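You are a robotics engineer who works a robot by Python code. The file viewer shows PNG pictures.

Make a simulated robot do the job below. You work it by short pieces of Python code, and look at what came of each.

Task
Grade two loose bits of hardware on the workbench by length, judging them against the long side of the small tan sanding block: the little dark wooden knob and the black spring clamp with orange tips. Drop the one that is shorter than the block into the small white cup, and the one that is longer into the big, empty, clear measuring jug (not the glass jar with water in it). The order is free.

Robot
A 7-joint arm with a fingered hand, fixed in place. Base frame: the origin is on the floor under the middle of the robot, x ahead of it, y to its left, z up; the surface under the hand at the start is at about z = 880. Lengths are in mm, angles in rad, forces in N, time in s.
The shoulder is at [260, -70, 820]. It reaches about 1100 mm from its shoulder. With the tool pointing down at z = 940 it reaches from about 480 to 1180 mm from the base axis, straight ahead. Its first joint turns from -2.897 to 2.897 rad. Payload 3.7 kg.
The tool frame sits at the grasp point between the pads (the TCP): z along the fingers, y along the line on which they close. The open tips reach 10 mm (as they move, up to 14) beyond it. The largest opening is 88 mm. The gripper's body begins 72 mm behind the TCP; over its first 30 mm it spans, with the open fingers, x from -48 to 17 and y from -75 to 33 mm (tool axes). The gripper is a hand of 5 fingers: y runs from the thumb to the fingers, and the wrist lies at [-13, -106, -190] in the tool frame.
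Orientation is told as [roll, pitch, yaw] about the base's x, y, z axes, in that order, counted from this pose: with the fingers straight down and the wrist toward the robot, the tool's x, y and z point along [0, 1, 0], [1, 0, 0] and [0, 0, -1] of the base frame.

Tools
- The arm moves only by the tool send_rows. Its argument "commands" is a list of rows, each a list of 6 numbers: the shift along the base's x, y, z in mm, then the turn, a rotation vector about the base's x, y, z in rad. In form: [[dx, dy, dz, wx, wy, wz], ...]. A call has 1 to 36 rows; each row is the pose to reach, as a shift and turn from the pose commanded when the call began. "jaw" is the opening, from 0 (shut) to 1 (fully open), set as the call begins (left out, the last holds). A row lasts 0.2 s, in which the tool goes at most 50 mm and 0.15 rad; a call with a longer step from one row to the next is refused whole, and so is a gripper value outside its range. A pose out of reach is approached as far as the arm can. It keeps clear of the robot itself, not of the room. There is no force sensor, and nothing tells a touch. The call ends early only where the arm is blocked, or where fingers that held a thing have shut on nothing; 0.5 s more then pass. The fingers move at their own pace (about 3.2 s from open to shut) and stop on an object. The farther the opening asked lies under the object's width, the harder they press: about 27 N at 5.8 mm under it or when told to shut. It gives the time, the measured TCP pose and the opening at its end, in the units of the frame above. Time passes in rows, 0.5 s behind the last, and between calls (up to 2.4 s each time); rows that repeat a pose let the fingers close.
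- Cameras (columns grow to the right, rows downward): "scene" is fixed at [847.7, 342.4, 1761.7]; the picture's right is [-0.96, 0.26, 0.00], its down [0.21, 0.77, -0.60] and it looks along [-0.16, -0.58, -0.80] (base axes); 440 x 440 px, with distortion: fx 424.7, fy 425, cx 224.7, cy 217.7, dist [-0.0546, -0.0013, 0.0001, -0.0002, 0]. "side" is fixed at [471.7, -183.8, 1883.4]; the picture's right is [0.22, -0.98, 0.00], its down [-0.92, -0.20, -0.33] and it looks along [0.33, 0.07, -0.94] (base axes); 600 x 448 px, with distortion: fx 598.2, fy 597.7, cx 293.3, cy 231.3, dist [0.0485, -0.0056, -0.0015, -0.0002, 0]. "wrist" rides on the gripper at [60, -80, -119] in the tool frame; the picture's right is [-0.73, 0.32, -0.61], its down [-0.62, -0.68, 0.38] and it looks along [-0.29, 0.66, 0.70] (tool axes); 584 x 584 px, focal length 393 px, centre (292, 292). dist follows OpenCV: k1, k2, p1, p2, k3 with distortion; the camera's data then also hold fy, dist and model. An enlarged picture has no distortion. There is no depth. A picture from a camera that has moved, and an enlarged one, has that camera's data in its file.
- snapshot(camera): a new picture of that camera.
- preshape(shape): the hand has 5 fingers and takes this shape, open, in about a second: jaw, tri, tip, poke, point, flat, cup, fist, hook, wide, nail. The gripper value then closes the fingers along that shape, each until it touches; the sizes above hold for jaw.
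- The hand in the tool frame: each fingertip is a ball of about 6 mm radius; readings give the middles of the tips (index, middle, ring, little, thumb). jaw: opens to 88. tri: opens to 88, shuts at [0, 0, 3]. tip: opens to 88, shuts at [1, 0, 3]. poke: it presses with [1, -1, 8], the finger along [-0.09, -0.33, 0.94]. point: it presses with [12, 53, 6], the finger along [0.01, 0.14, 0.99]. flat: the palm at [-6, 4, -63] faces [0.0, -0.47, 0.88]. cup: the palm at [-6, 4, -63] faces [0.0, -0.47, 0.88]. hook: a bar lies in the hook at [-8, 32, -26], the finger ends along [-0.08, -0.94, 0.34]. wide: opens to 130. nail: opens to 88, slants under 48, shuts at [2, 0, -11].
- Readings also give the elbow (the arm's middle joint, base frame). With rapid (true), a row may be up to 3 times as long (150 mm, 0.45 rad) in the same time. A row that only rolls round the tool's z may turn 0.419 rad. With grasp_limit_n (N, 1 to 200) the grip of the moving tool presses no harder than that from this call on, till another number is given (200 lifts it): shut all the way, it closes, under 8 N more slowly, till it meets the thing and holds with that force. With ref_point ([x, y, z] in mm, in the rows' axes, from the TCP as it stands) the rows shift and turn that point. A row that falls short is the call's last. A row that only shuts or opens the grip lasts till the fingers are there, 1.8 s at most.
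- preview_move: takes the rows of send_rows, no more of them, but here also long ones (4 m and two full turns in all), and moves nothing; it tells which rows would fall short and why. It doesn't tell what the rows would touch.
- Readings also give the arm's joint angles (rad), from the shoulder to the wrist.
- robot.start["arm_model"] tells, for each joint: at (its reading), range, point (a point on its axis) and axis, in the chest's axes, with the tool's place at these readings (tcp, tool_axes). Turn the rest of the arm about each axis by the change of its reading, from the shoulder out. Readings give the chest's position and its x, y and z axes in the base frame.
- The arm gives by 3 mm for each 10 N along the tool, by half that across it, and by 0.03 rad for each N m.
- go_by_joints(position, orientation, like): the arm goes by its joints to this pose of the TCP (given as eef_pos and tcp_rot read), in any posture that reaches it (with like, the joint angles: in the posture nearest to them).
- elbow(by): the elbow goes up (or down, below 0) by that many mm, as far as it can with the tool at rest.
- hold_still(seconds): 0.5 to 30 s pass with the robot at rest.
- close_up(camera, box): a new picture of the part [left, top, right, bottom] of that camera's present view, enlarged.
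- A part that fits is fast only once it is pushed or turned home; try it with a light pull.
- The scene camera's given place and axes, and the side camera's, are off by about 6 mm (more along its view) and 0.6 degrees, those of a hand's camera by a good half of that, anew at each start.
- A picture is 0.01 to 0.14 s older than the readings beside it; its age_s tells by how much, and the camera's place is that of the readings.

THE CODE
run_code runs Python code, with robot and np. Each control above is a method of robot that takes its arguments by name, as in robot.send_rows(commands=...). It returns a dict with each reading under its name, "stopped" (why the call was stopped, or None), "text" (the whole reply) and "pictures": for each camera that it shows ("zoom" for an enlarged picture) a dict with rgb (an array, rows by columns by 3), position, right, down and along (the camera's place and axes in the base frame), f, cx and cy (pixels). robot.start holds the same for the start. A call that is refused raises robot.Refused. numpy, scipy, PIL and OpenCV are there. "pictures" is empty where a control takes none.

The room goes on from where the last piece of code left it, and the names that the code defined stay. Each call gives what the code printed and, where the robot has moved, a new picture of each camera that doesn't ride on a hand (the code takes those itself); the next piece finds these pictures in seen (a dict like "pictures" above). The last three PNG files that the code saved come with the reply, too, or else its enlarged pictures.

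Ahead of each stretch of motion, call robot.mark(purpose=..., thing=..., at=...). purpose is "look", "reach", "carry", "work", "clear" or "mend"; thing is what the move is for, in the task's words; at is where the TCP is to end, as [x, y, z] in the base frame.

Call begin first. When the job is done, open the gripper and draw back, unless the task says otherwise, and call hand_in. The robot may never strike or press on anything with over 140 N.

Request:
begin()

```text
The code runs in /workdir/runs/start0.
t: 0.0
eef_pos: [545.1, -336.1, 1251.8]
tcp_rot: [0.002, 0.001, 0.001]
grip_width: 87.8
shape: jaw
fingertips: [[4.8, 49.0, 1.9], [-9.1, 49.7, 2.7], [-23.2, 49.9, -0.4], [-35.9, 46.8, -15.6], [0.3, -49.9, 1.0]]
joint angles: [0.145, -0.271, -0.586, 1.491, 0.281, 1.393, -0.731]
elbow: [165.4, -80.7, 1279.1]
chest position: [261.9, 0.2, 819.8]
chest axes: [[1.0, -0.0002, -0.0007], [0.0002, 1.0, 0.0006], [0.0007, -0.0006, 1.0]]
at 0 s; pictures: scene, side
```

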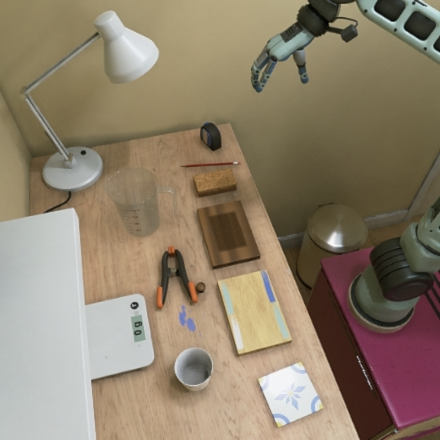

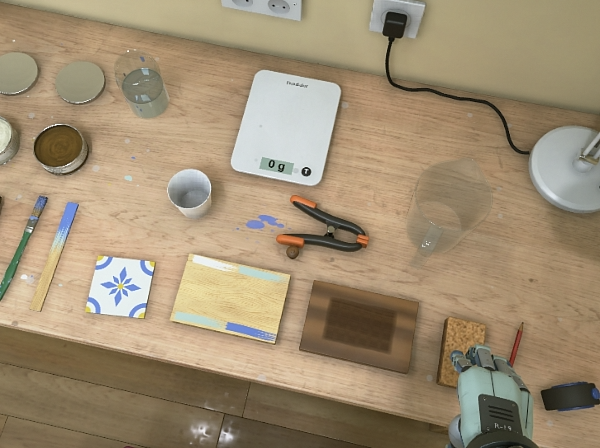

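```python
from PIL import Image
import json
print({k:(v if k!='pictures' else list(v.keys())) for k,v in robot.start.items()})
def save(p,name):
    Image.fromarray(p['rgb']).save(name)
z1=robot.close_up(camera='side',box=[265,175,385,275])['pictures']['zoom'];save(z1,'z1.png')
z2=robot.close_up(camera='scene',box=[140,235,225,320])['pictures']['zoom'];save(z2,'z2.png')
w=robot.snapshot(camera='wrist')['pictures']['wrist'];save(w,'w.png')
for z in (z1,z2,w): print({k:v for k,v in z.items() if k!='rgb'}, z['rgb'].shape)
```

```text
{'stopped': None, 'text': 't: 0.0\neef_pos: [545.1, -336.1, 1251.8]\ntcp_rot: [0.002, 0.001, 0.001]\ngrip_width: 87.8\nshape: jaw\nfingertips: [[4.8, 49.0, 1.9], [-9.1, 49.7, 2.7], [-23.2, 49.9, -0.4], [-35.9, 46.8, -15.6], [0.3, -49.9, 1.0]]\njoint angles: [0.145, -0.271, -0.586, 1.491, 0.281, 1.393, -0.731]\nelbow: [165.4, -80.7, 1279.1]\nchest position: [261.9, 0.2, 819.8]\nchest axes: [[1.0, -0.0002, -0.0007], [0.0002, 1.0, 0.0006], [0.0007, -0.0006, 1.0]]', 't': 0.0, 'eef_pos': [545.1, -336.1, 1251.8], 'tcp_rot': [0.002, 0.001, 0.001], 'grip_width': 87.8, 'shape': 'jaw', 'fingertips': [[4.8, 49.0, 1.9], [-9.1, 49.7, 2.7], [-23.2, 49.9, -0.4], [-35.9, 46.8, -15.6], [0.3, -49.9, 1.0]], 'joint angles': [0.145, -0.271, -0.586, 1.491, 0.281, 1.393, -0.731], 'elbow': [165.4, -80.7, 1279.1], 'chest position': [261.9, 0.2, 819.8], 'chest axes': [[1.0, -0.0002, -0.0007], [0.0002, 1.0, 0.0006], [0.0007, -0.0006, 1.0]], 'pictures': ['scene', 'wrist', 'side'], 'arm_model': {'at': [0.14556, -0.27088, -0.58591, 1.49034, 0.28013, 1.3933, -0.73199], 'range': [[-2.86234, 2.86234], [-1.46608, 2.05949], [-2.56563, 2.56563], [0.03491, 2.56563], [-2.86234, 2.86234], [-2.00713, 2.00713], [-3.00197, 3.00197]], 'point': [[-0.5, -69.6, -159.4], [-0.6, -69.5, 0.6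], [-37.7, -64.0, 135.4], [-94.5, -78.9, 459.2], [-16.6, -162.1, 538.5], [177.5, -347.2, 623.0], [219.7, -347.2, 567.2]], 'axis': [[0.0007, -0.0006, -1.0], [0.1451, 0.9894, -0.0005], [-0.2655, 0.0394, 0.9633], [0.6479, 0.7472, 0.148], [0.6903, -0.6581, 0.3007], [0.5336, 0.7437, 0.4027], [0.6028, -0.0005, -0.7979]], 'slides': [False, False, False, False, False, False, False], 'tcp': [283.7, -334.7, 433.3], 'tool_axes': [[0.0003, 1.0, -0.0003], [1.0, -0.0003, 0.0012], [0.0012, -0.0003, -1.0]]}}
{'position': array([ 471.7, -183.8, 1883.4]), 'right': array([ 0.2169, -0.9762,  0.    ]), 'down': array([-0.9199, -0.2044, -0.3348]), 'along': array([ 0.3268,  0.0726, -0.9423]), 'f': 2672.1, 'cx': 158.5, 'cy': 251.5, 'age_s': 0.075} (447, 600, 3)
{'position': array([ 847.7,  342.4, 1761.7]), 'right': array([-0.9643,  0.2648,  0.    ]), 'down': array([ 0.2121,  0.7722, -0.599 ]), 'along': array([-0.1586, -0.5776, -0.8008]), 'f': 2185.8, 'cx': 438.1, 'cy': -89.1, 'age_s': 0.086} (440, 440, 3)
{'position': array([ 466.3, -277.6, 1370.8]), 'right': array([ 0.3225, -0.7266,  0.6067]), 'down': array([-0.681 , -0.6233, -0.3844]), 'along': array([ 0.6574, -0.2891, -0.6958]), 'f': 392.7, 'cx': 292.0, 'cy': 292.0, 'age_s': 0.041} (584, 584, 3)
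at 0 s; pictures: z1.png, z2.png, w.png
```

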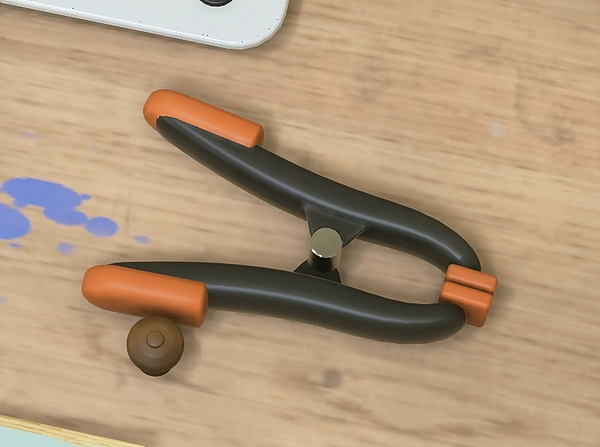

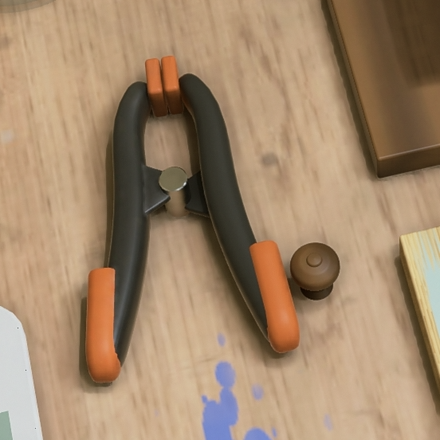

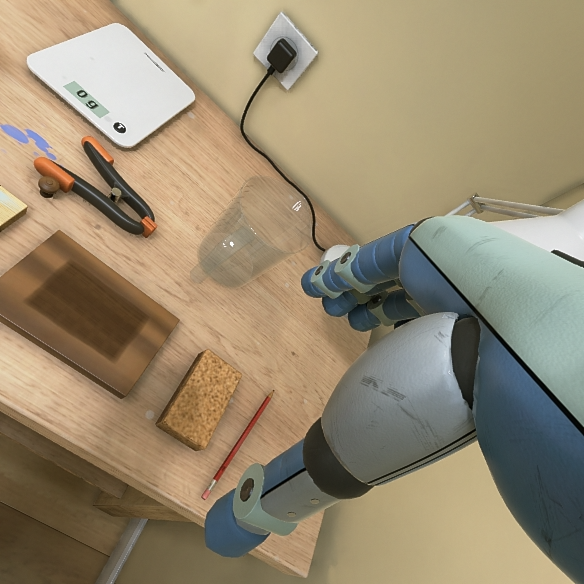

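```python
def ray(p,u,v):
    d=np.array(p['along'])+np.array(p['right'])*(u-p['cx'])/p['f']+np.array(p['down'])*(v-p['cy'])/p['f']
    return np.array(p['position'],float),d/np.linalg.norm(d)
def tri(*obs):
    A=np.zeros((3,3));b=np.zeros(3);rs=[]
    for p,u,v in obs:
        o,d=ray(p,u,v);M=np.eye(3)-np.outer(d,d);A+=M;b+=M@o;rs.append((o,M))
    X=np.linalg.solve(A,b)
    return X.round(1),[round(float(np.linalg.norm(M@(X-o))),1) for o,M in rs]
def onz(p,u,v,z):
    o,d=ray(p,u,v);return (o+d*(z-o[2])/d[2]).round(1)
def proj(p,X):
    d=np.array(X,float)-np.array(p['position']);zz=d@np.array(p['along'])
    return np.stack([p['cx']+p['f']*(d@np.array(p['right']))/zz,p['cy']+p['f']*(d@np.array(p['down']))/zz],-1)
def cu(cam,box,name):
    z=robot.close_up(camera=cam,box=box)['pictures']['zoom'];save(z,name);return z
j1=cu('side',[370,145,540,275],'j1.png')
j2=cu('scene',[95,155,190,250],'j2.png')
j3=cu('wrist',[180,160,330,310],'j3.png')
print('pivot',tri((z1,325,242),(z2,173,179),(w,115,191)))
print('knobtop',tri((z1,155,339),(z2,315,260),(w,46,181)))
print('pivot',tri((z1,325,242),(z2,173,179)))
print('knobtop',tri((z1,155,339),(z2,315,260)))
```

```text
pivot (array([ 833.4, -169.3,  899.2]), [2.7, 3.3, 4.3])
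knobtop (array([ 780. , -111.7,  898.1]), [3.2, 1.9, 2.6])
pivot (array([ 832.8, -170.2,  892.4]), [0.8, 0.8])
knobtop (array([ 779.7, -113.6,  891.1]), [0.5, 0.5])
at 0 s; pictures: j1.png, j2.png, j3.png
```

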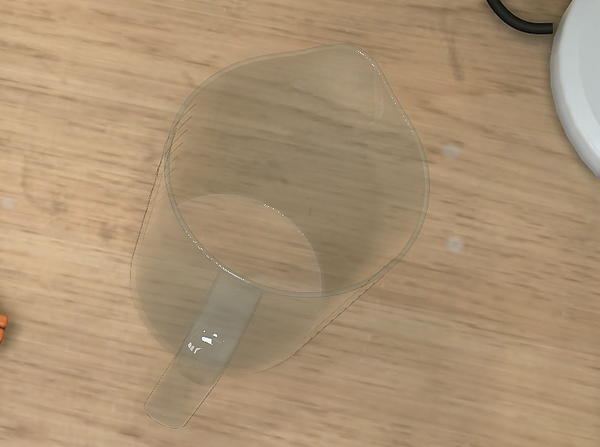

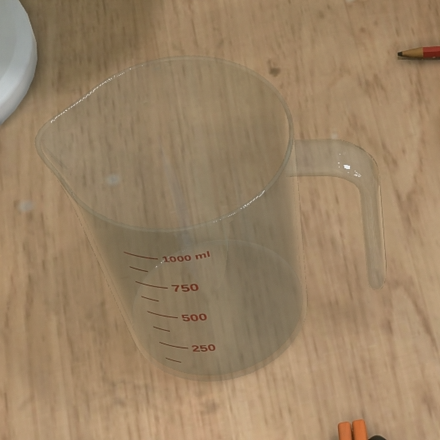

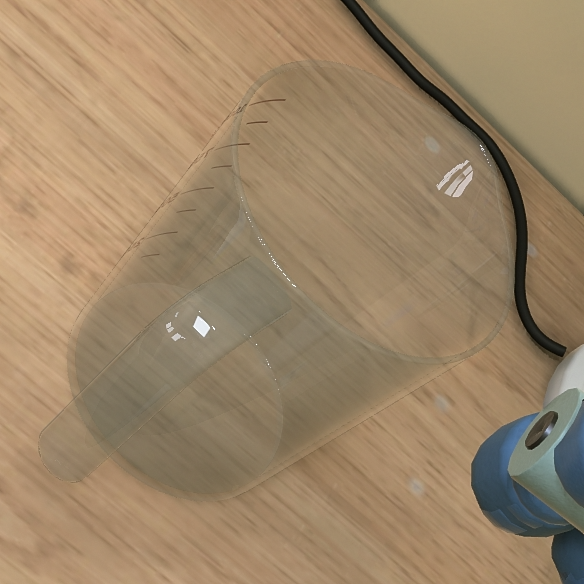

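```python
c1=cu('side',[150,160,250,235],'c1.png')
c2=cu('scene',[160,330,235,405],'c2.png')
z3=cu('wrist',[10,110,170,270],'z3.png')
```

```text
at 0 s; pictures: c1.png, c2.png, z3.png
```

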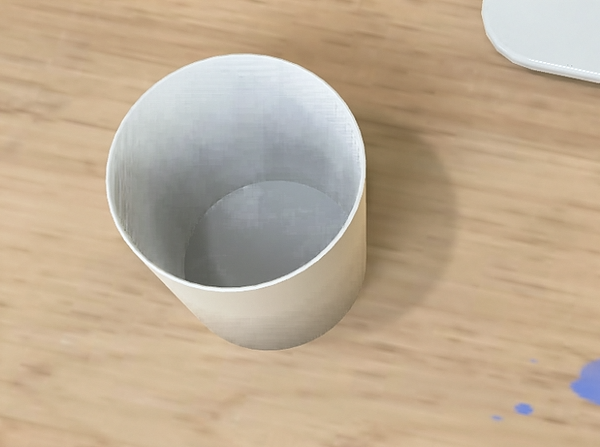

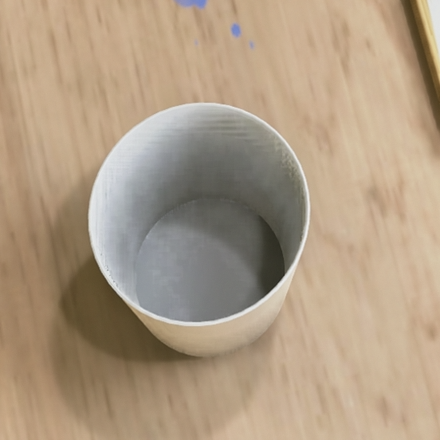

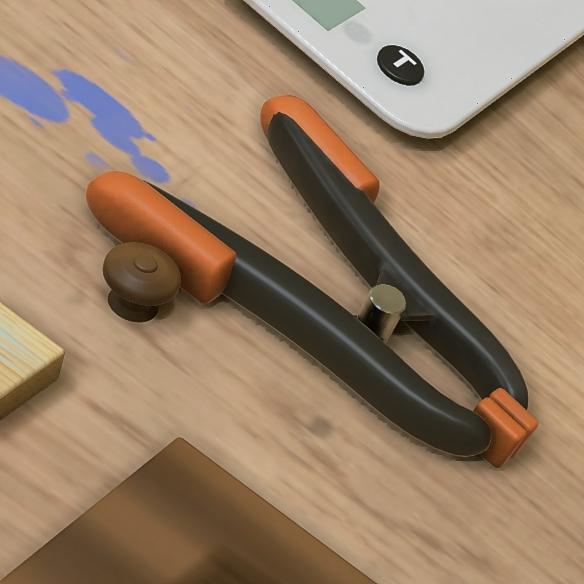

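```python
b1=cu('side',[380,280,550,408],'b1.png')
b2=cu('scene',[170,140,260,230],'b2.png')
b3=cu('wrist',[100,310,300,510],'b3.png')
```

```text
at 0 s; pictures: b1.png, b2.png, b3.png
```

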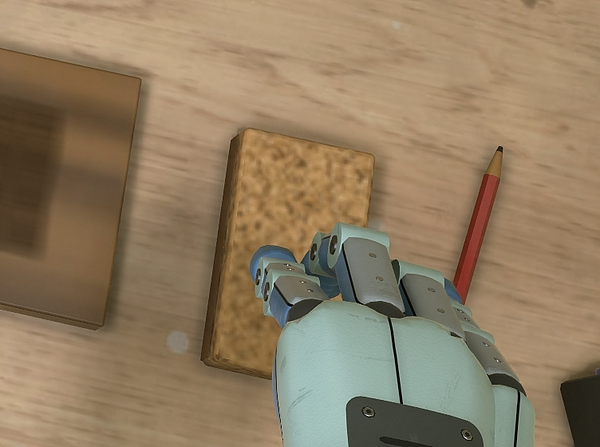

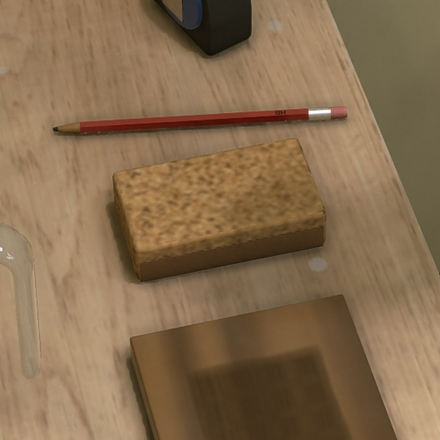

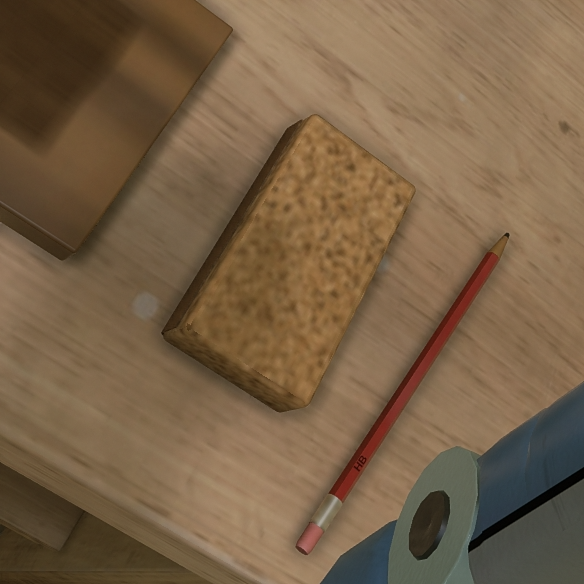

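```python
from PIL import ImageDraw
from scipy.spatial.transform import Rotation as Rot
R0=np.array([[0,1,0],[1,0,0],[0,0,-1]],float).T
def Rtool(rpy): return Rot.from_euler('xyz',rpy).as_matrix()@R0
def overlay(p,pts,name,r=3,scale=1,lines=None):
    im=Image.fromarray(p['rgb']).resize((p['rgb'].shape[1]*scale,p['rgb'].shape[0]*scale),Image.LANCZOS);d=ImageDraw.Draw(im)
    for X in pts:
        u,v=(proj(p,X))*scale;d.ellipse([u-r,v-r,u+r,v+r],outline=(255,0,0))
    for L in (lines or []):
        d.line([tuple(q) for q in proj(p,L)*scale],fill=(0,255,0))
    im.save(name)
h1=cu('scene',[240,20,320,100],'h1.png')
st=robot.start
tips=np.array(st['eef_pos'])+np.array(st['fingertips'])@Rtool(st['tcp_rot']).T
print(tips)
overlay(h1,tips,'h1.png',scale=2)
overlay(b1,tips,'h2.png',scale=2)
overlay(w,tips,'h3.png',scale=2)
```

```text
[[ 594.09325682 -331.24721393 1249.86060475]
 [ 594.80632669 -345.14488001 1249.03210678]
 [ 595.02350445 -359.25084168 1252.10369906]
 [ 591.95141248 -371.98429472 1267.28136109]
 [ 495.1987485  -335.84790172 1250.85050249]]
at 0 s; pictures: h1.png, h2.png, h3.png
```

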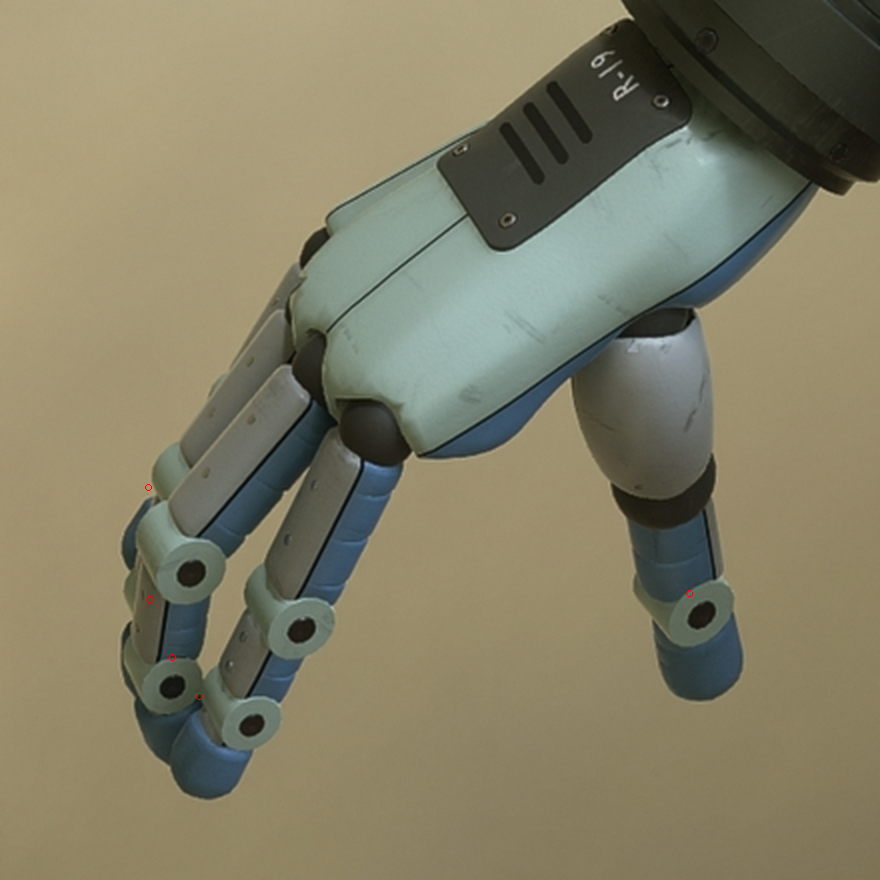

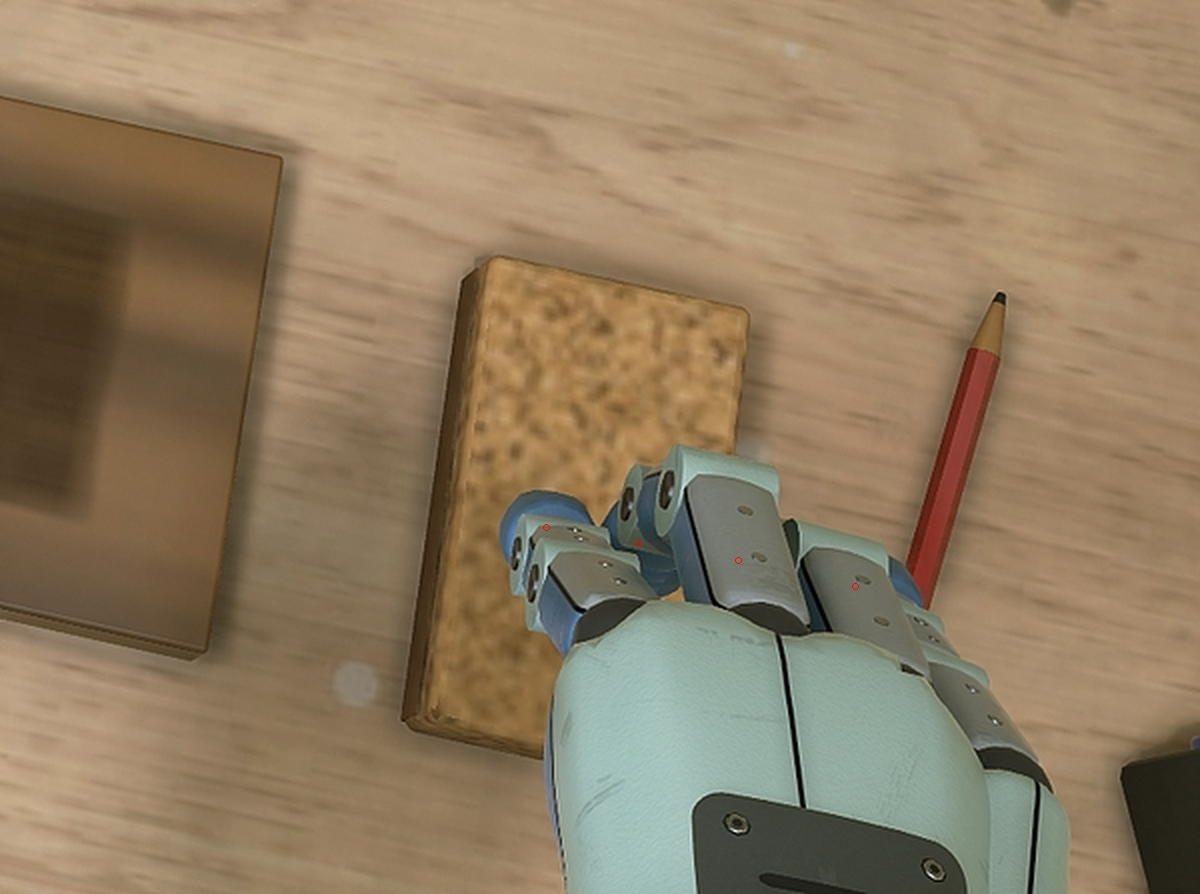

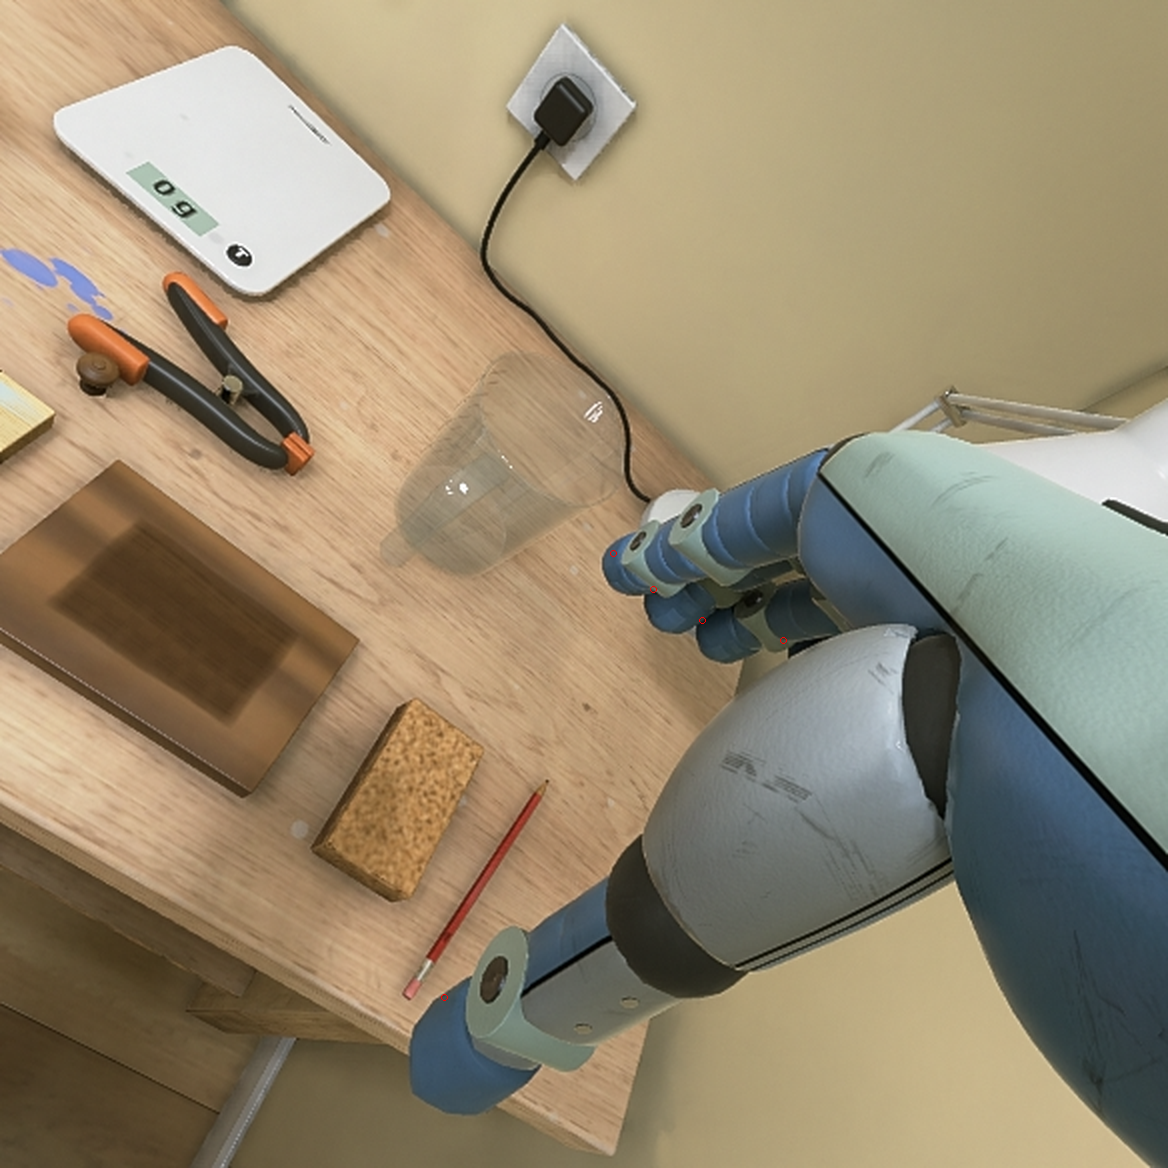

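```python
from scipy.optimize import least_squares
for p in (z1,j1,c1,b1): p['cam']='side'
for p in (z2,j2,c2,b2,h1): p['cam']='scene'
for p in (w,z3,j3,b3): p['cam']='wrist'
CI={'side':0,'scene':1,'wrist':2}
def corr(p,x):
    i=CI[p['cam']];t=x[6*i:6*i+3];r=x[6*i+3:6*i+6]
    A=np.array([p['right'],p['down'],p['along']]).T
    B=A@Rot.from_rotvec(r).as_matrix()
    q=dict(p);q['position']=np.array(p['position'])+A@t;q['right'],q['down'],q['along']=B.T
    return q
feat={
'pivot':[(z1,325,242),(z2,173,179),(z3,387,298)],
'knob':[(z1,155,339),(z2,315,260),(z3,146,263)],
'T_knot':[(z1,331,379),(z2,269,159),(z3,319,426)],
'pencil':[(b1,500,147),(b2,53,129),(b3,508,234)],
'T_spot':[(b1,177,342),(b2,318,264),(b3,146,305)],
'board':[(b1,141,78),(b2,131,337),(b3,232,29)],
'T_s2':[(j1,456,244),(j2,113,180),(j3,416,487)],
'T_s3':[(j1,450,152),(j2,25,207),(j3,441,402)],
'T_blue':[(c1,523,409),(c2,235,30)],
}
known=[(h1,104,381,tips[0]),(h1,351,332,tips[4]),(b1,271,266,tips[0]),(w,314,284,tips[0]),(w,231,531,tips[4]),(w,336,302,tips[1]),(w,362,318,tips[2])]
def solve(verbose=True):
    names=list(feat)
    X0=np.concatenate([np.zeros(18),[875.]]+[tri(*feat[n])[0] for n in names])
    def res(x):
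        r=[]
        for i,(s,a) in enumerate([(4,.007),(4,.007),(2.5,.004)]):
            r+=list(x[6*i:6*i+3]/np.array([s,s,s*1.6]))+list(x[6*i+3:6*i+6]/a)
        for k,n in enumerate(names):
            X=x[19+3*k:22+3*k]
            for p,u,v in feat[n]:
                q=corr(p,x);d=np.linalg.norm(X-q['position'])
                r+=list((proj(q,X)-[u,v])*d/q['f']/0.5)
            if n.startswith('T_'): r.append((X[2]-x[18])/0.3)
        for p,u,v,X in known:
            q=corr(p,x);d=np.linalg.norm(X-q['position'])
            r+=list((proj(q,X)-[u,v])*d/q['f']/2.0)
        return np.array(r)
    s=least_squares(res,X0,x_scale='jac')
    x=s.x
    if verbose:
        print(x[:18].reshape(3,6).round(4),'table',x[18].round(1),'cost',s.cost)
        cov=np.linalg.inv(s.jac.T@s.jac);sd=np.sqrt(np.diag(cov))
        for k,n in enumerate(names): print(n,x[19+3*k:22+3*k].round(1),sd[19+3*k:22+3*k].round(1))
        print((s.fun[-2*len(known):]*2).round(1))
    return x
xc=solve()
C=lambda p:corr(p,xc)
```

```text
[[ 1.7572e+00  2.0003e+00  4.3230e+00  5.6000e-03  8.0000e-04  1.9000e-03]
 [ 5.0630e-01 -1.8615e+00 -3.4458e+00  9.9000e-03 -2.4000e-03 -4.5000e-03]
 [-3.1849e+00 -3.8025e+00  6.0381e+00 -1.8000e-03 -7.0000e-04 -4.0000e-04]] table 885.1 cost 11.994293233373329
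pivot [ 831.6 -172.4  909.1] [2.2 1.7 3.3]
knob [ 779.4 -116.7  908.3] [2.  1.7 3.2]
T_knot [ 785.7 -185.3  885.2] [2.  1.6 3.5]
pencil [ 745.9 -514.4  888.9] [2.  2.5 3.6]
T_spot [ 623.4 -377.3  885.1] [1.3 1.8 3.5]
board [ 738.2 -339.9  902.2] [1.8 1.7 3.3]
T_s2 [ 929.4 -460.5  885.1] [2.9 2.4 3.5]
T_s3 [ 981.3 -452.5  885.2] [3.2 2.4 3.5]
T_blue [806.4 -11.4 885.1] [2.2 2.1 3.5]
[ 0.6  0.1 -0.6 -0.4  0.   1.5  0.2  0.  -0.3 -3.1 -0.5  0.2 -0.8  0.1]
at 0 s; pictures: none, as the robot has not moved
```

```python
T=xc[18]
def fitcircle(obs,x0):
    def res(x):
        r=[]
        for p,pts in obs:
            for u,v in pts:
                o,d=ray(C(p),u,v);X=o+d*(x[2]-o[2])/d[2];r.append(np.hypot(*(X[:2]-x[:2]))-x[3])
        return r
    s=least_squares(res,x0);return s.x.round(1),np.round(s.fun,1)
cup=fitcircle([(c1,[(107,175),(245,54),(366,165),(228,291),(140,98),(330,86),(330,249),(140,258)]),(c2,[(88,220),(200,103),(310,210),(195,325),(122,139),(280,135),(275,291),(120,293)])],[830,50,960,35])
print('cup',cup)
jug=fitcircle([(j1,[(165,170),(200,84),(429,190),(310,297),(225,270),(385,269),(185,228)]),(j2,[(180,56),(293,135),(165,231),(240,208),(100,217),(255,78)]),(j3,[(233,150),(310,61),(275,268),(445,363),(360,335),(260,80)])],[880,-380,1040,55])
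print('jug',jug)
jb=fitcircle([(j1,[(131,275),(225,373),(160,345)]),(j2,[(215,381),(303,310),(280,358),(155,355)]),(j3,[(68,370),(200,500),(110,460)])],[880,-380,885,45])
print('jug base',jb)
print('spout',tri((C(j1),358,46),(C(j2),37,138)))
print('handle end',tri((C(j1),165,420),(C(j2),376,284),(C(j3),60,465)))
print('block',[onz(C(b2),u,v,T+28) for u,v in [(113,172),(298,138),(325,213),(135,254)]])
for n,(u,v,h) in dict(tipA=(497,280,22),tipB=(488,311,22),tipmid=(494,293,22),tipin=(446,279,22),h1end=(83,285,12),h2end=(145,105,12),h1out=(100,308,12),h2out=(165,90,12),h1o2=(203,327,10),h2o2=(263,126,14),near=(315,323,11),near2=(400,343,11),near3=(440,339,11),far=(338,183,11),far2=(420,209,11),far3=(460,236,11),near0=(260,311,11),far0=(290,161,11)).items():
    print(n,onz(C(z1),u,v,T+h))
print('knob',onz(C(z1),127,346,T+17),onz(C(z1),184,346,T+17))
print('lamp',)
save(robot.start['pictures']['scene'],'s.png')
l1=cu('scene',[0,0,220,220],'l1.png')
l2=cu('wrist',[400,130,584,314],'l2.png')
```

```text
cup (array([835.2,  73.6, 953.6,  36.5]), array([-0. ,  0.1,  0.1,  0.1,  0.2,  0. ,  0.1,  0.3,  0.3, -0.1,  0. ,
       -0.1, -0.2, -0.2, -0.2, -0.4]))
jug (array([ 883. , -347.8, 1027.9,   58.8]), array([ 0.2,  0.5,  0.5,  0.9,  0.3, -0.6, -0.2,  0.8,  0.8, -0.1, -0.6,
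       -0.7, -2.2,  0. ,  0.1,  1.5,  0.9, -1.9, -0.3]))
jug base (array([ 880.5, -346.6,  882.6,   45.9]), array([ 1.3,  0.2,  0.4,  0.2, -1.3,  0.4, -0.9, -0.9,  1. , -0.5]))
spout (array([ 950.2, -366.8, 1029.6]), [0.7, 0.7])
handle end (array([ 795.4, -323.6,  912.1]), [1.3, 1.2, 1.9])
block [array([ 722.9, -449.2,  913.1]), array([ 615.7, -447.7,  913.1]), array([ 616.6, -388.8,  913.1]), array([ 724.5, -386.8,  913.1])]
tipA [ 831.4 -240.   907.1]
tipB [ 818.2 -238.8  907.1]
tipmid [ 825.9 -239.8  907.1]
tipin [ 827.5 -220.8  907.1]
h1end [798.4 -83.7 897.1]
h2end [877.7 -90.8 897.1]
h1out [790.6 -92.3 897.1]
h2out [885.8 -97.2 897.1]
h1o2 [ 792.3 -132.8  895.1]
h2o2 [ 878.1 -138.7  899.1]
near [ 802.9 -174.9  896.1]
near2 [ 802.  -208.5  896.1]
near3 [ 806.9 -223.3  896.1]
far [ 861.9 -172.3  896.1]
far2 [ 858.1 -206.   896.1]
far3 [ 850.3 -223.3  896.1]
near0 [ 803.1 -153.1  896.1]
far0 [ 867.  -152.   896.1]
knob [ 776.2 -106.3  902.1] [ 780.9 -127.7  902.1]
lamp
at 0 s; pictures: s.png, l1.png, l2.png
```

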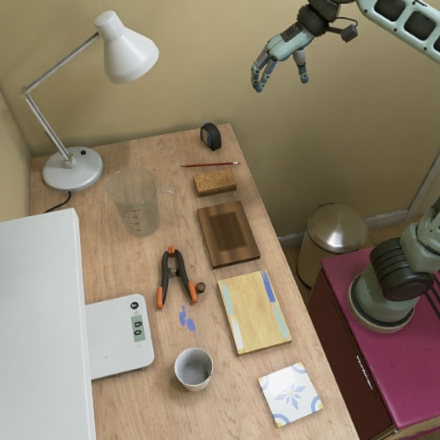

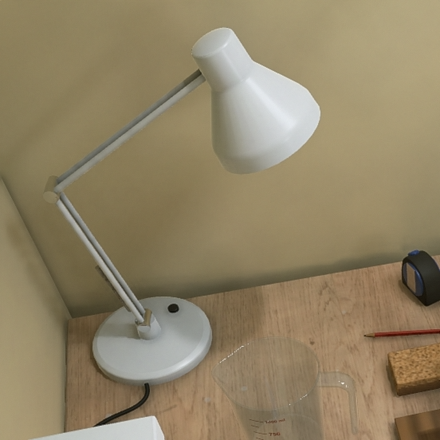

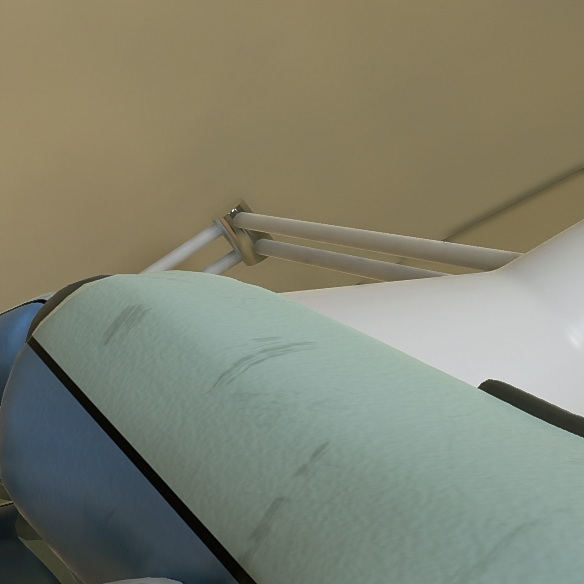

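```python
l1['cam']='scene';l2['cam']='wrist'
print('lamp elbow',tri((C(l1),52,189),(C(l2),240,232)))
print('lamp neck',tri((C(l1),212,92),(C(l2),515,262)))
print('lamp base',onz(C(l1),150,335,T+25))
for z in (1200,1250,1300,1350): print(z,onz(C(l1),270,135,z),onz(C(l1),240,172,z))
for z in (1300,1400,1450,1500): print('shelf corner',onz(C(l1),153,416,z))
print('scale',[onz(C(z1),u,v,T+12) for u,v in [(0,18),(240,48),(275,32),(288,0)]])
from scipy.spatial.transform import Slerp
cmdP=np.array(st['eef_pos'],float);cmdR=Rot.from_euler('xyz',st['tcp_rot'])
E=lambda r,p,y:Rot.from_euler('xyz',[r,p,y])
def row(P,R): return [float(v) for v in list(np.array(P)-cmdP)+list((R*cmdR.inv()).as_rotvec())]
Rg=E(-0.56,0,-0.078)
for yaw in (-0.5,-0.8,-1.1):
    Rr=E(0.95,0,yaw)
    r=robot.preview_move(commands=[row([833,-145,970],Rg),row([833,-158,897],Rg),row([833,-158,1000],Rg),row([883,-348,1140],Rr),row([883,-348,1068],Rr)])
    print(yaw,r['text'])
```

```text
lamp elbow (array([1091.7, -590. , 1156.3]), [0.9, 0.9])
lamp neck (array([ 877.4, -537.6, 1282.9]), [3.1, 3.1])
lamp base [1046.4 -574.7  910.1]
1200 [ 824.3 -567.  1200. ] [ 867.3 -501.9 1200. ]
1250 [ 826.3 -486.5 1250. ] [ 865.5 -427.2 1250. ]
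1300 [ 828.4 -406.1 1300. ] [ 863.8 -352.5 1300. ]
1350 [ 830.4 -325.6 1350. ] [ 862.  -277.8 1350. ]
shelf corner [ 957.4  -72.5 1300. ]
shelf corner [ 933.8   16.8 1400. ]
shelf corner [ 922.    61.4 1450. ]
shelf corner [ 910.1  106.  1500. ]
scale [array([902.3, -25.5, 897.1]), array([ 910.2, -122.7,  897.1]), array([ 920.1, -135. ,  897.1]), array([ 935.1, -137.3,  897.1])]
-0.5 every row is in reach
fingertips at the last pose, as now bent (base frame): [[928.0, -367.0, 1071.0], [925.0, -374.0, 1060.0], [920.0, -383.0, 1050.0], [908.0, -400.0, 1049.0], [839.0, -323.0, 1068.0]]
-0.8 every row is in reach
fingertips at the last pose, as now bent (base frame): [[920.0, -379.0, 1071.0], [915.0, -385.0, 1060.0], [908.0, -393.0, 1050.0], [891.0, -405.0, 1049.0], [848.0, -311.0, 1068.0]]
-1.1 every row is in reach
fingertips at the last pose, as now bent (base frame): [[909.0, -389.0, 1071.0], [903.0, -393.0, 1060.0], [893.0, -398.0, 1050.0], [874.0, -406.0, 1049.0], [861.0, -302.0, 1068.0]]
at 0 s; pictures: scene, side
```

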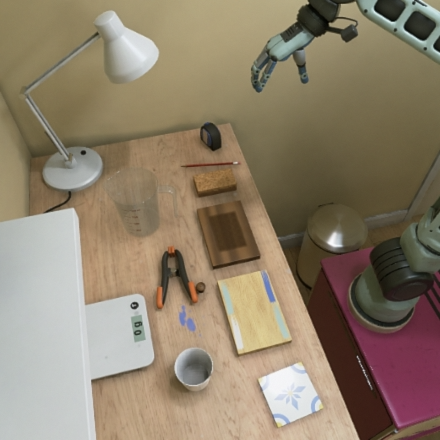

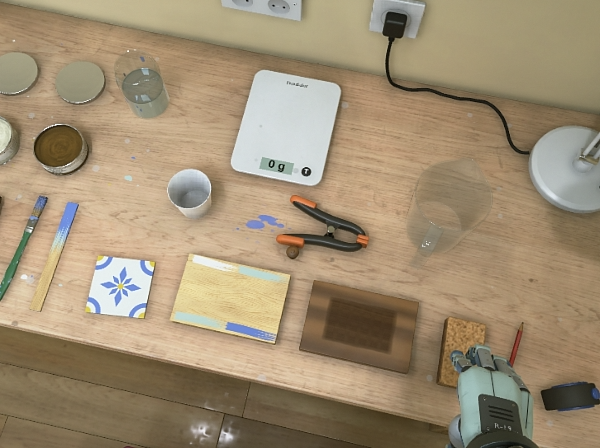

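```python
from scipy.interpolate import CubicSpline
from scipy.special import comb
def ease(t): return 0.5-0.5*np.cos(np.pi*t)
def bez(ctrl,s):
    n=len(ctrl)-1
    return sum(comb(n,i)*(1-s)**(n-i)*s**i*np.array(c,float) for i,c in enumerate(ctrl))
def plan(P,R=None,via=(),vmax=42,wmax=0.13,rspan=(0,1),nmin=2):
    R=cmdR if R is None else R
    ctrl=[cmdP]+list(via)+[P]
    ss=np.linspace(0,1,401);pts=np.array([bez(ctrl,s) for s in ss])
    L=np.r_[0,np.cumsum(np.linalg.norm(np.diff(pts,axis=0),axis=1))]
    u=L/L[-1] if L[-1]>1e-6 else ss
    ang=(R*cmdR.inv()).magnitude()
    fr=np.clip((u-rspan[0])/(rspan[1]-rspan[0]),0,1)
    if rspan!=(0,1): fr=ease(fr)
    cost=np.r_[0,np.cumsum(np.hypot(np.diff(L)/vmax,np.diff(fr)*ang/wmax))]
    n=max(nmin,int(np.ceil(cost[-1]+2)))
    wts=np.array([min(1,(i+0.75)/2.5,(n-i-0.25)/2.5) for i in range(n)])
    tt=np.cumsum(wts)/wts.sum()*cost[-1]
    sl=Slerp([0,1],Rot.concatenate([cmdR,R]))
    return [(bez(ctrl,np.interp(t,cost,ss)),sl(float(np.clip(np.interp(t,cost,fr),0,1)))) for t in tt]
def run(poses,**kw):
    global cmdP,cmdR,last
    last=robot.send_rows(commands=[row(P,R) for P,R in poses],**kw)
    cmdP,cmdR=np.array(poses[-1][0],float),poses[-1][1]
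    print(last['text'],'\nstopped:',last['stopped']);return last
robot.mark(purpose='reach',thing='black spring clamp with orange tips',at=[833,-158,896])
r=robot.preshape(shape='wide');print(r['text'])
run(plan([833,-148,960],Rg,via=[[800,-140,1080]]),jaw=86/130)
w2=robot.snapshot(camera='wrist')['pictures']['wrist'];w2['cam']='wrist';save(w2,'w2.png');r2=last
```

```text
t: 0.9
eef_pos: [545.2, -336.1, 1251.9]
tcp_rot: [0.002, 0.002, 0.001]
grip_width: 128.5
shape: wide
fingertips: [[4.2, 69.6, -11.3], [-8.9, 69.7, -10.5], [-23.7, 70.0, -12.8], [-38.7, 62.9, -29.5], [-1.7, -70.4, -11.7]]
joint angles: [0.145, -0.271, -0.586, 1.489, 0.281, 1.395, -0.731]
elbow: [167.6, -79.7, 1280.6]
chest position: [261.9, 0.3, 819.8]
chest axes: [[1.0, 0.0, -0.0007], [0.0, 1.0, 0.0006], [0.0007, -0.0006, 1.0]]
t: 5.0
eef_pos: [831.8, -147.9, 959.9]
tcp_rot: [-0.562, -0.003, -0.075]
grip_width: 86.9
shape: wide
fingertips: [[5.9, 48.3, 2.8], [-9.5, 49.1, 3.1], [-23.4, 48.2, -0.7], [-35.6, 48.3, -16.6], [0.2, -49.0, 0.8]]
joint angles: [0.124, 0.094, 0.18, 1.955, -0.983, 0.661, 0.607]
elbow: [345.3, -72.1, 1277.7]
joints allow a turn about the tool's z of: [3.491, -3.316]
chest position: [262.1, 0.5, 819.7]
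chest axes: [[1.0, 0.0, -0.001], [0.0, 1.0, 0.0003], [0.001, -0.0003, 1.0]] 
stopped: None
at 5 s; pictures: scene, side, w2.png
```

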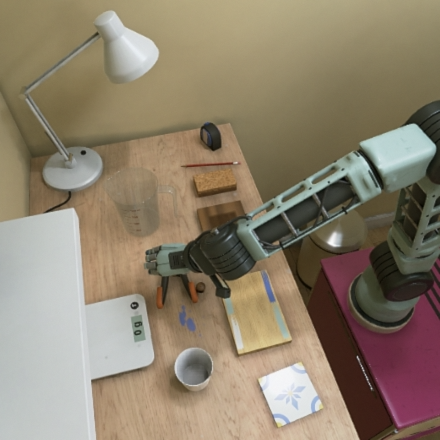

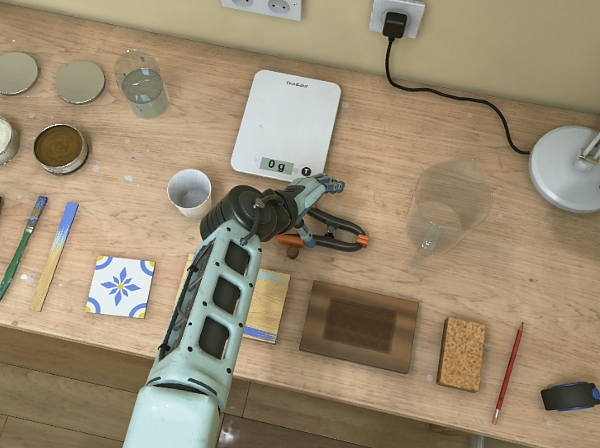

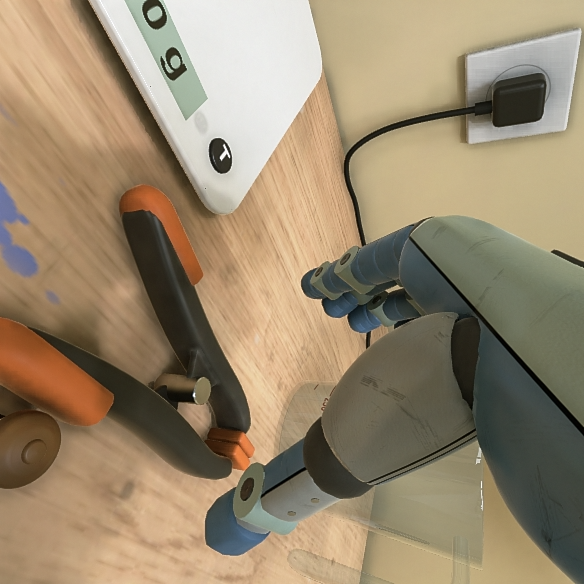

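```python
for n in ('pivot','knob','T_knot'):
    k=list(feat).index(n);print(n,proj(C(w2),xc[19+3*k:22+3*k]))
k1=cu('wrist',[0,260,280,540],'k1.png');k1['cam']='wrist'
k2=cu('side',[260,165,380,265],'k2.png');k2['cam']='side'
k3=cu('scene',[135,235,220,320],'k3.png');k3['cam']='scene'
```

```text
pivot [207.66678487 392.86209766]
knob [ 43.06979843 454.79957704]
T_knot [133.32313765 493.2600103 ]
at 5 s; pictures: k1.png, k2.png, k3.png
```

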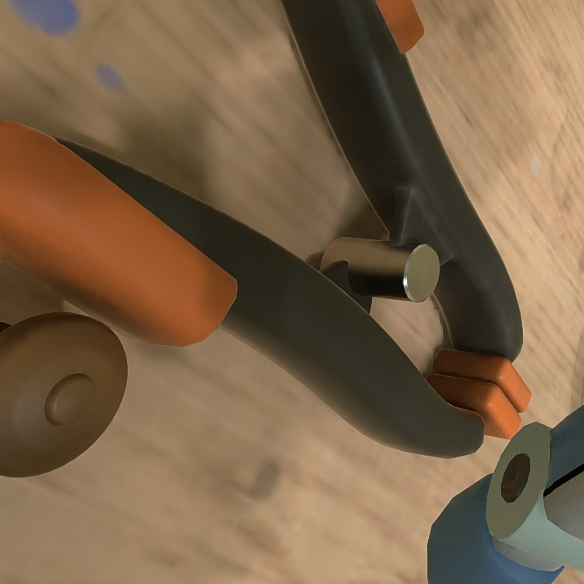

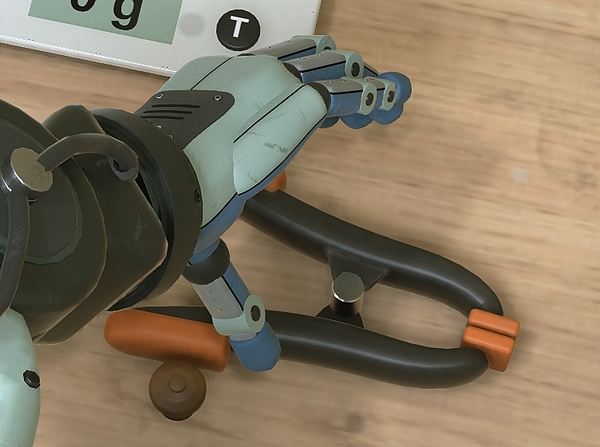

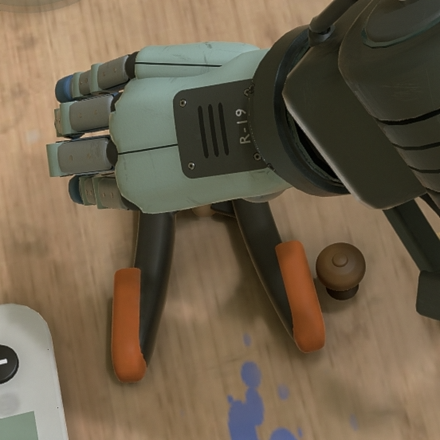

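```python
feat['pivot'].append((k1,422,272));feat['knob'].append((k1,75,399));feat['T_knot'].append((k1,265,479))
feat['Tbtn']=[(w2,221,155),(z3,401,64),(k2,238,29)]
feat['T_b2']=[(k1,110,78),(k3,246,340),(z1,142,239)]
feat['T_w']=[(k1,536,163),(k2,519,175),(k3,33,136)]
tips2=np.array(r2['eef_pos'])+np.array(r2['fingertips'])@Rtool(r2['tcp_rot']).T
print(proj(C(k2),tips2))
known.append((k2,260,352,tips2[4]))
xc=solve();T=xc[18]
for n,(u,v,h) in dict(tipmid=(494,293,22),h1end=(83,285,12),h2end=(145,105,12),h1out=(100,308,12),h2out=(165,90,12),h1o2=(203,327,10),h2o2=(263,126,14),near=(315,323,9),near2=(400,343,9),far=(338,183,14),far2=(420,209,14),near0=(260,311,9),far0=(290,161,14)).items():
    print(n,onz(C(z1),u,v,T+h))
for n,(u,v,h) in dict(far0=(107,240,12),far=(110,185,12),far2=(114,120,12),near0=(247,225,12),near=(235,170,12),near2=(222,115,12),sl1=(276,243,12),sl2=(90,272,12)).items():
    print(n,onz(C(z2),u,v,T+h))
```

```text
[[316.18333819 113.902701  ]
 [351.73075534 112.78712231]
 [378.18312292 110.32752221]
 [386.96603586  89.2644968 ]
 [254.162608   346.90704788]]
[[ 9.7930e-01  1.3711e+00  2.8264e+00  4.6000e-03  9.0000e-04  2.0000e-04]
 [ 1.3140e+00 -1.4831e+00 -6.4615e+00  8.7000e-03 -3.4000e-03 -6.3000e-03]
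 [-2.8161e+00 -4.2558e+00  6.2125e+00 -3.5000e-03 -2.4000e-03 -2.6000e-03]] table 881.7 cost 15.182067582520613
pivot [ 832.4 -171.9  906.1] [0.9 1.1 1. ]
knob [ 779.8 -116.   905.6] [0.9 1.1 1.1]
T_knot [ 786.3 -184.9  881.7] [0.9 1.  0.9]
pencil [ 746.9 -515.8  885.5] [1.1 1.2 1.4]
T_spot [ 623.6 -378.3  881.7] [0.9 1.  1. ]
board [ 738.9 -340.3  899.1] [0.9 1.  1.2]
T_s2 [ 931.2 -461.4  881.6] [1.2 1.1 1. ]
T_s3 [ 983.4 -453.2  881.7] [1.2 1.2 1. ]
T_blue [806.8 -10.3 881.7] [1.  1.2 1. ]
Tbtn [ 933.5 -107.   900.6] [1.1 1.2 1.2]
T_b2 [ 826.9 -100.4  881.7] [0.9 1.1 1. ]
T_w [ 903.6 -229.7  881.7] [0.9 1.1 0.9]
[ 0.9 -0.3 -0.6 -0.7  0.   1.5  0.1  0.2 -0.7 -2.9 -0.6  0.4 -0.9  0.3
 -1.6 -2.1]
tipmid [ 826.9 -239.7  903.7]
h1end [799.  -82.9 893.7]
h2end [878.7 -89.9 893.7]
h1out [791.2 -91.5 893.7]
h2out [886.8 -96.3 893.7]
h1o2 [ 792.9 -132.2  891.7]
h2o2 [ 879.2 -138.   895.7]
near [ 804.3 -174.4  890.7]
near2 [ 803.4 -208.3  890.7]
far [ 861.7 -171.9  895.7]
far2 [ 858.  -205.5  895.7]
near0 [ 804.5 -152.5  890.7]
far0 [ 866.8 -151.5  895.7]
far0 [ 866.9 -155.8  893.7]
far [ 860.7 -183.7  893.7]
far2 [ 853.  -217.7  893.7]
near0 [ 804.3 -147.1  893.7]
near [ 803.7 -176.7  893.7]
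near2 [ 803.6 -207.4  893.7]
sl1 [ 793.6 -134.7  893.7]
sl2 [ 876.9 -141.9  893.7]
at 5 s; pictures: none, as the robot has not moved
```

```python
robot.mark(purpose='reach',thing='black spring clamp with orange tips',at=[835,-159,897])
run(plan([835.8,-159.5,897.3],Rg,vmax=22))
w3=robot.snapshot(camera='wrist')['pictures']['wrist'];w3['cam']='wrist';save(w3,'w3.png');r3=last
k2=cu('side',[260,165,380,265],'k2b.png');k2['cam']='side'
k3=cu('scene',[135,235,220,320],'k3b.png');k3['cam']='scene'
```

```text
t: 6.4
eef_pos: [835.2, -159.8, 898.2]
tcp_rot: [-0.562, -0.003, -0.075]
grip_width: 86.9
shape: wide
fingertips: [[5.9, 48.3, 2.8], [-9.5, 49.1, 3.1], [-23.4, 48.2, -0.7], [-35.6, 48.3, -16.6], [0.2, -49.0, 0.8]]
joint angles: [0.11, 0.159, 0.141, 2.037, -1.169, 0.576, 0.813]
elbow: [373.1, -78.1, 1273.1]
joints allow a turn about the tool's z of: [3.665, -3.491]
chest position: [262.2, 0.5, 819.7]
chest axes: [[1.0, 0.0, -0.0011], [0.0, 1.0, 0.0003], [0.0011, -0.0003, 1.0]] 
stopped: None
at 6 s; pictures: scene, side, w3.png, k2b.png, k3b.png
```

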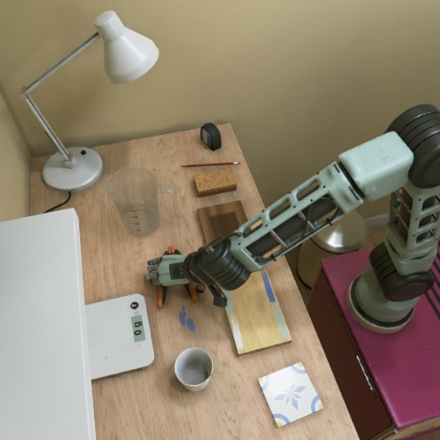

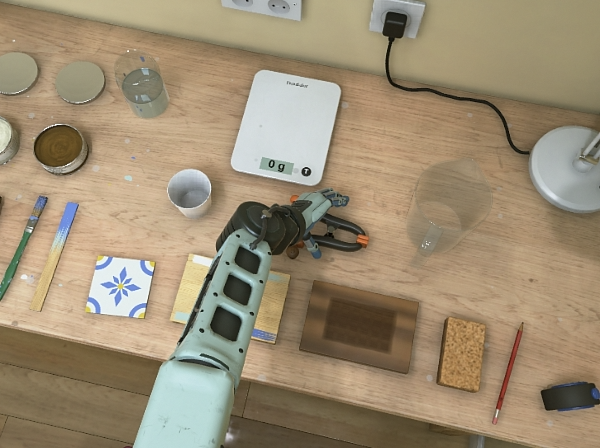

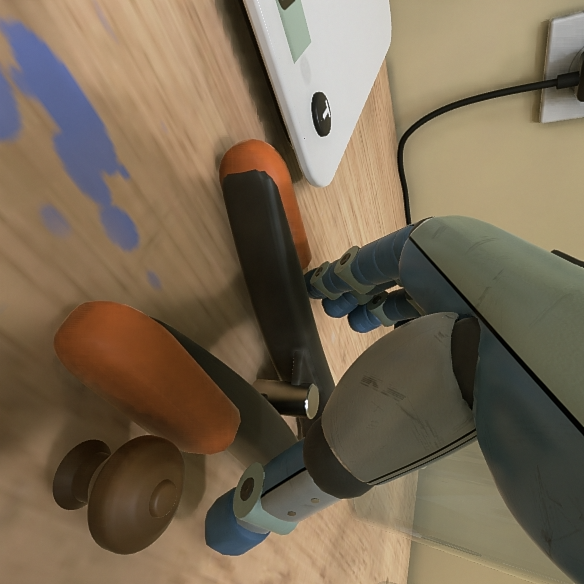

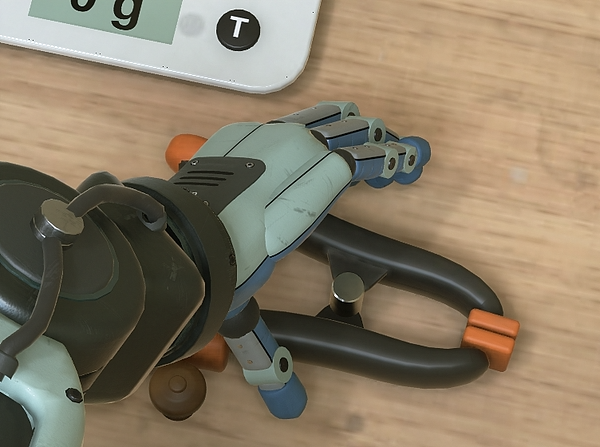

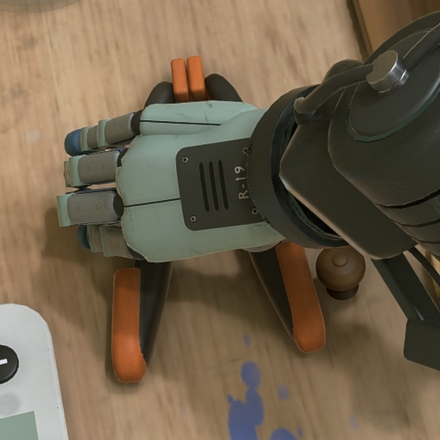

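```python
def wr(name):
    p=robot.snapshot(camera='wrist')['pictures']['wrist'];p['cam']='wrist';save(p,name);return p
def cu(cam,box,name):
    z=robot.close_up(camera=cam,box=box)['pictures']['zoom'];z['cam']=cam;save(z,name);return z
run([(cmdP,cmdR)],jaw=0.0,grasp_limit_n=20)
w4=wr('w4.png');r4=last
k2=cu('side',[260,165,380,265],'k2c.png')
k3=cu('scene',[135,235,220,320],'k3c.png')
```

```text
t: 8.4
eef_pos: [834.5, -159.4, 898.1]
tcp_rot: [-0.562, -0.003, -0.075]
grip_width: 49.8
shape: wide
fingertips: [[5.4, 33.0, 3.0], [-9.7, 32.0, 3.1], [-23.1, 25.6, -0.2], [-34.8, 27.1, -10.5], [-0.2, -32.5, 3.6]]
joint angles: [0.11, 0.159, 0.141, 2.037, -1.168, 0.578, 0.812]
elbow: [372.0, -75.8, 1273.9]
joints allow a turn about the tool's z of: [3.665, -3.491]
chest position: [262.1, 0.5, 819.7]
chest axes: [[1.0, 0.0, -0.001], [0.0, 1.0, 0.0003], [0.001, -0.0003, 1.0]] 
stopped: None
at 8 s; pictures: scene, side, w4.png, k2c.png, k3c.png
```

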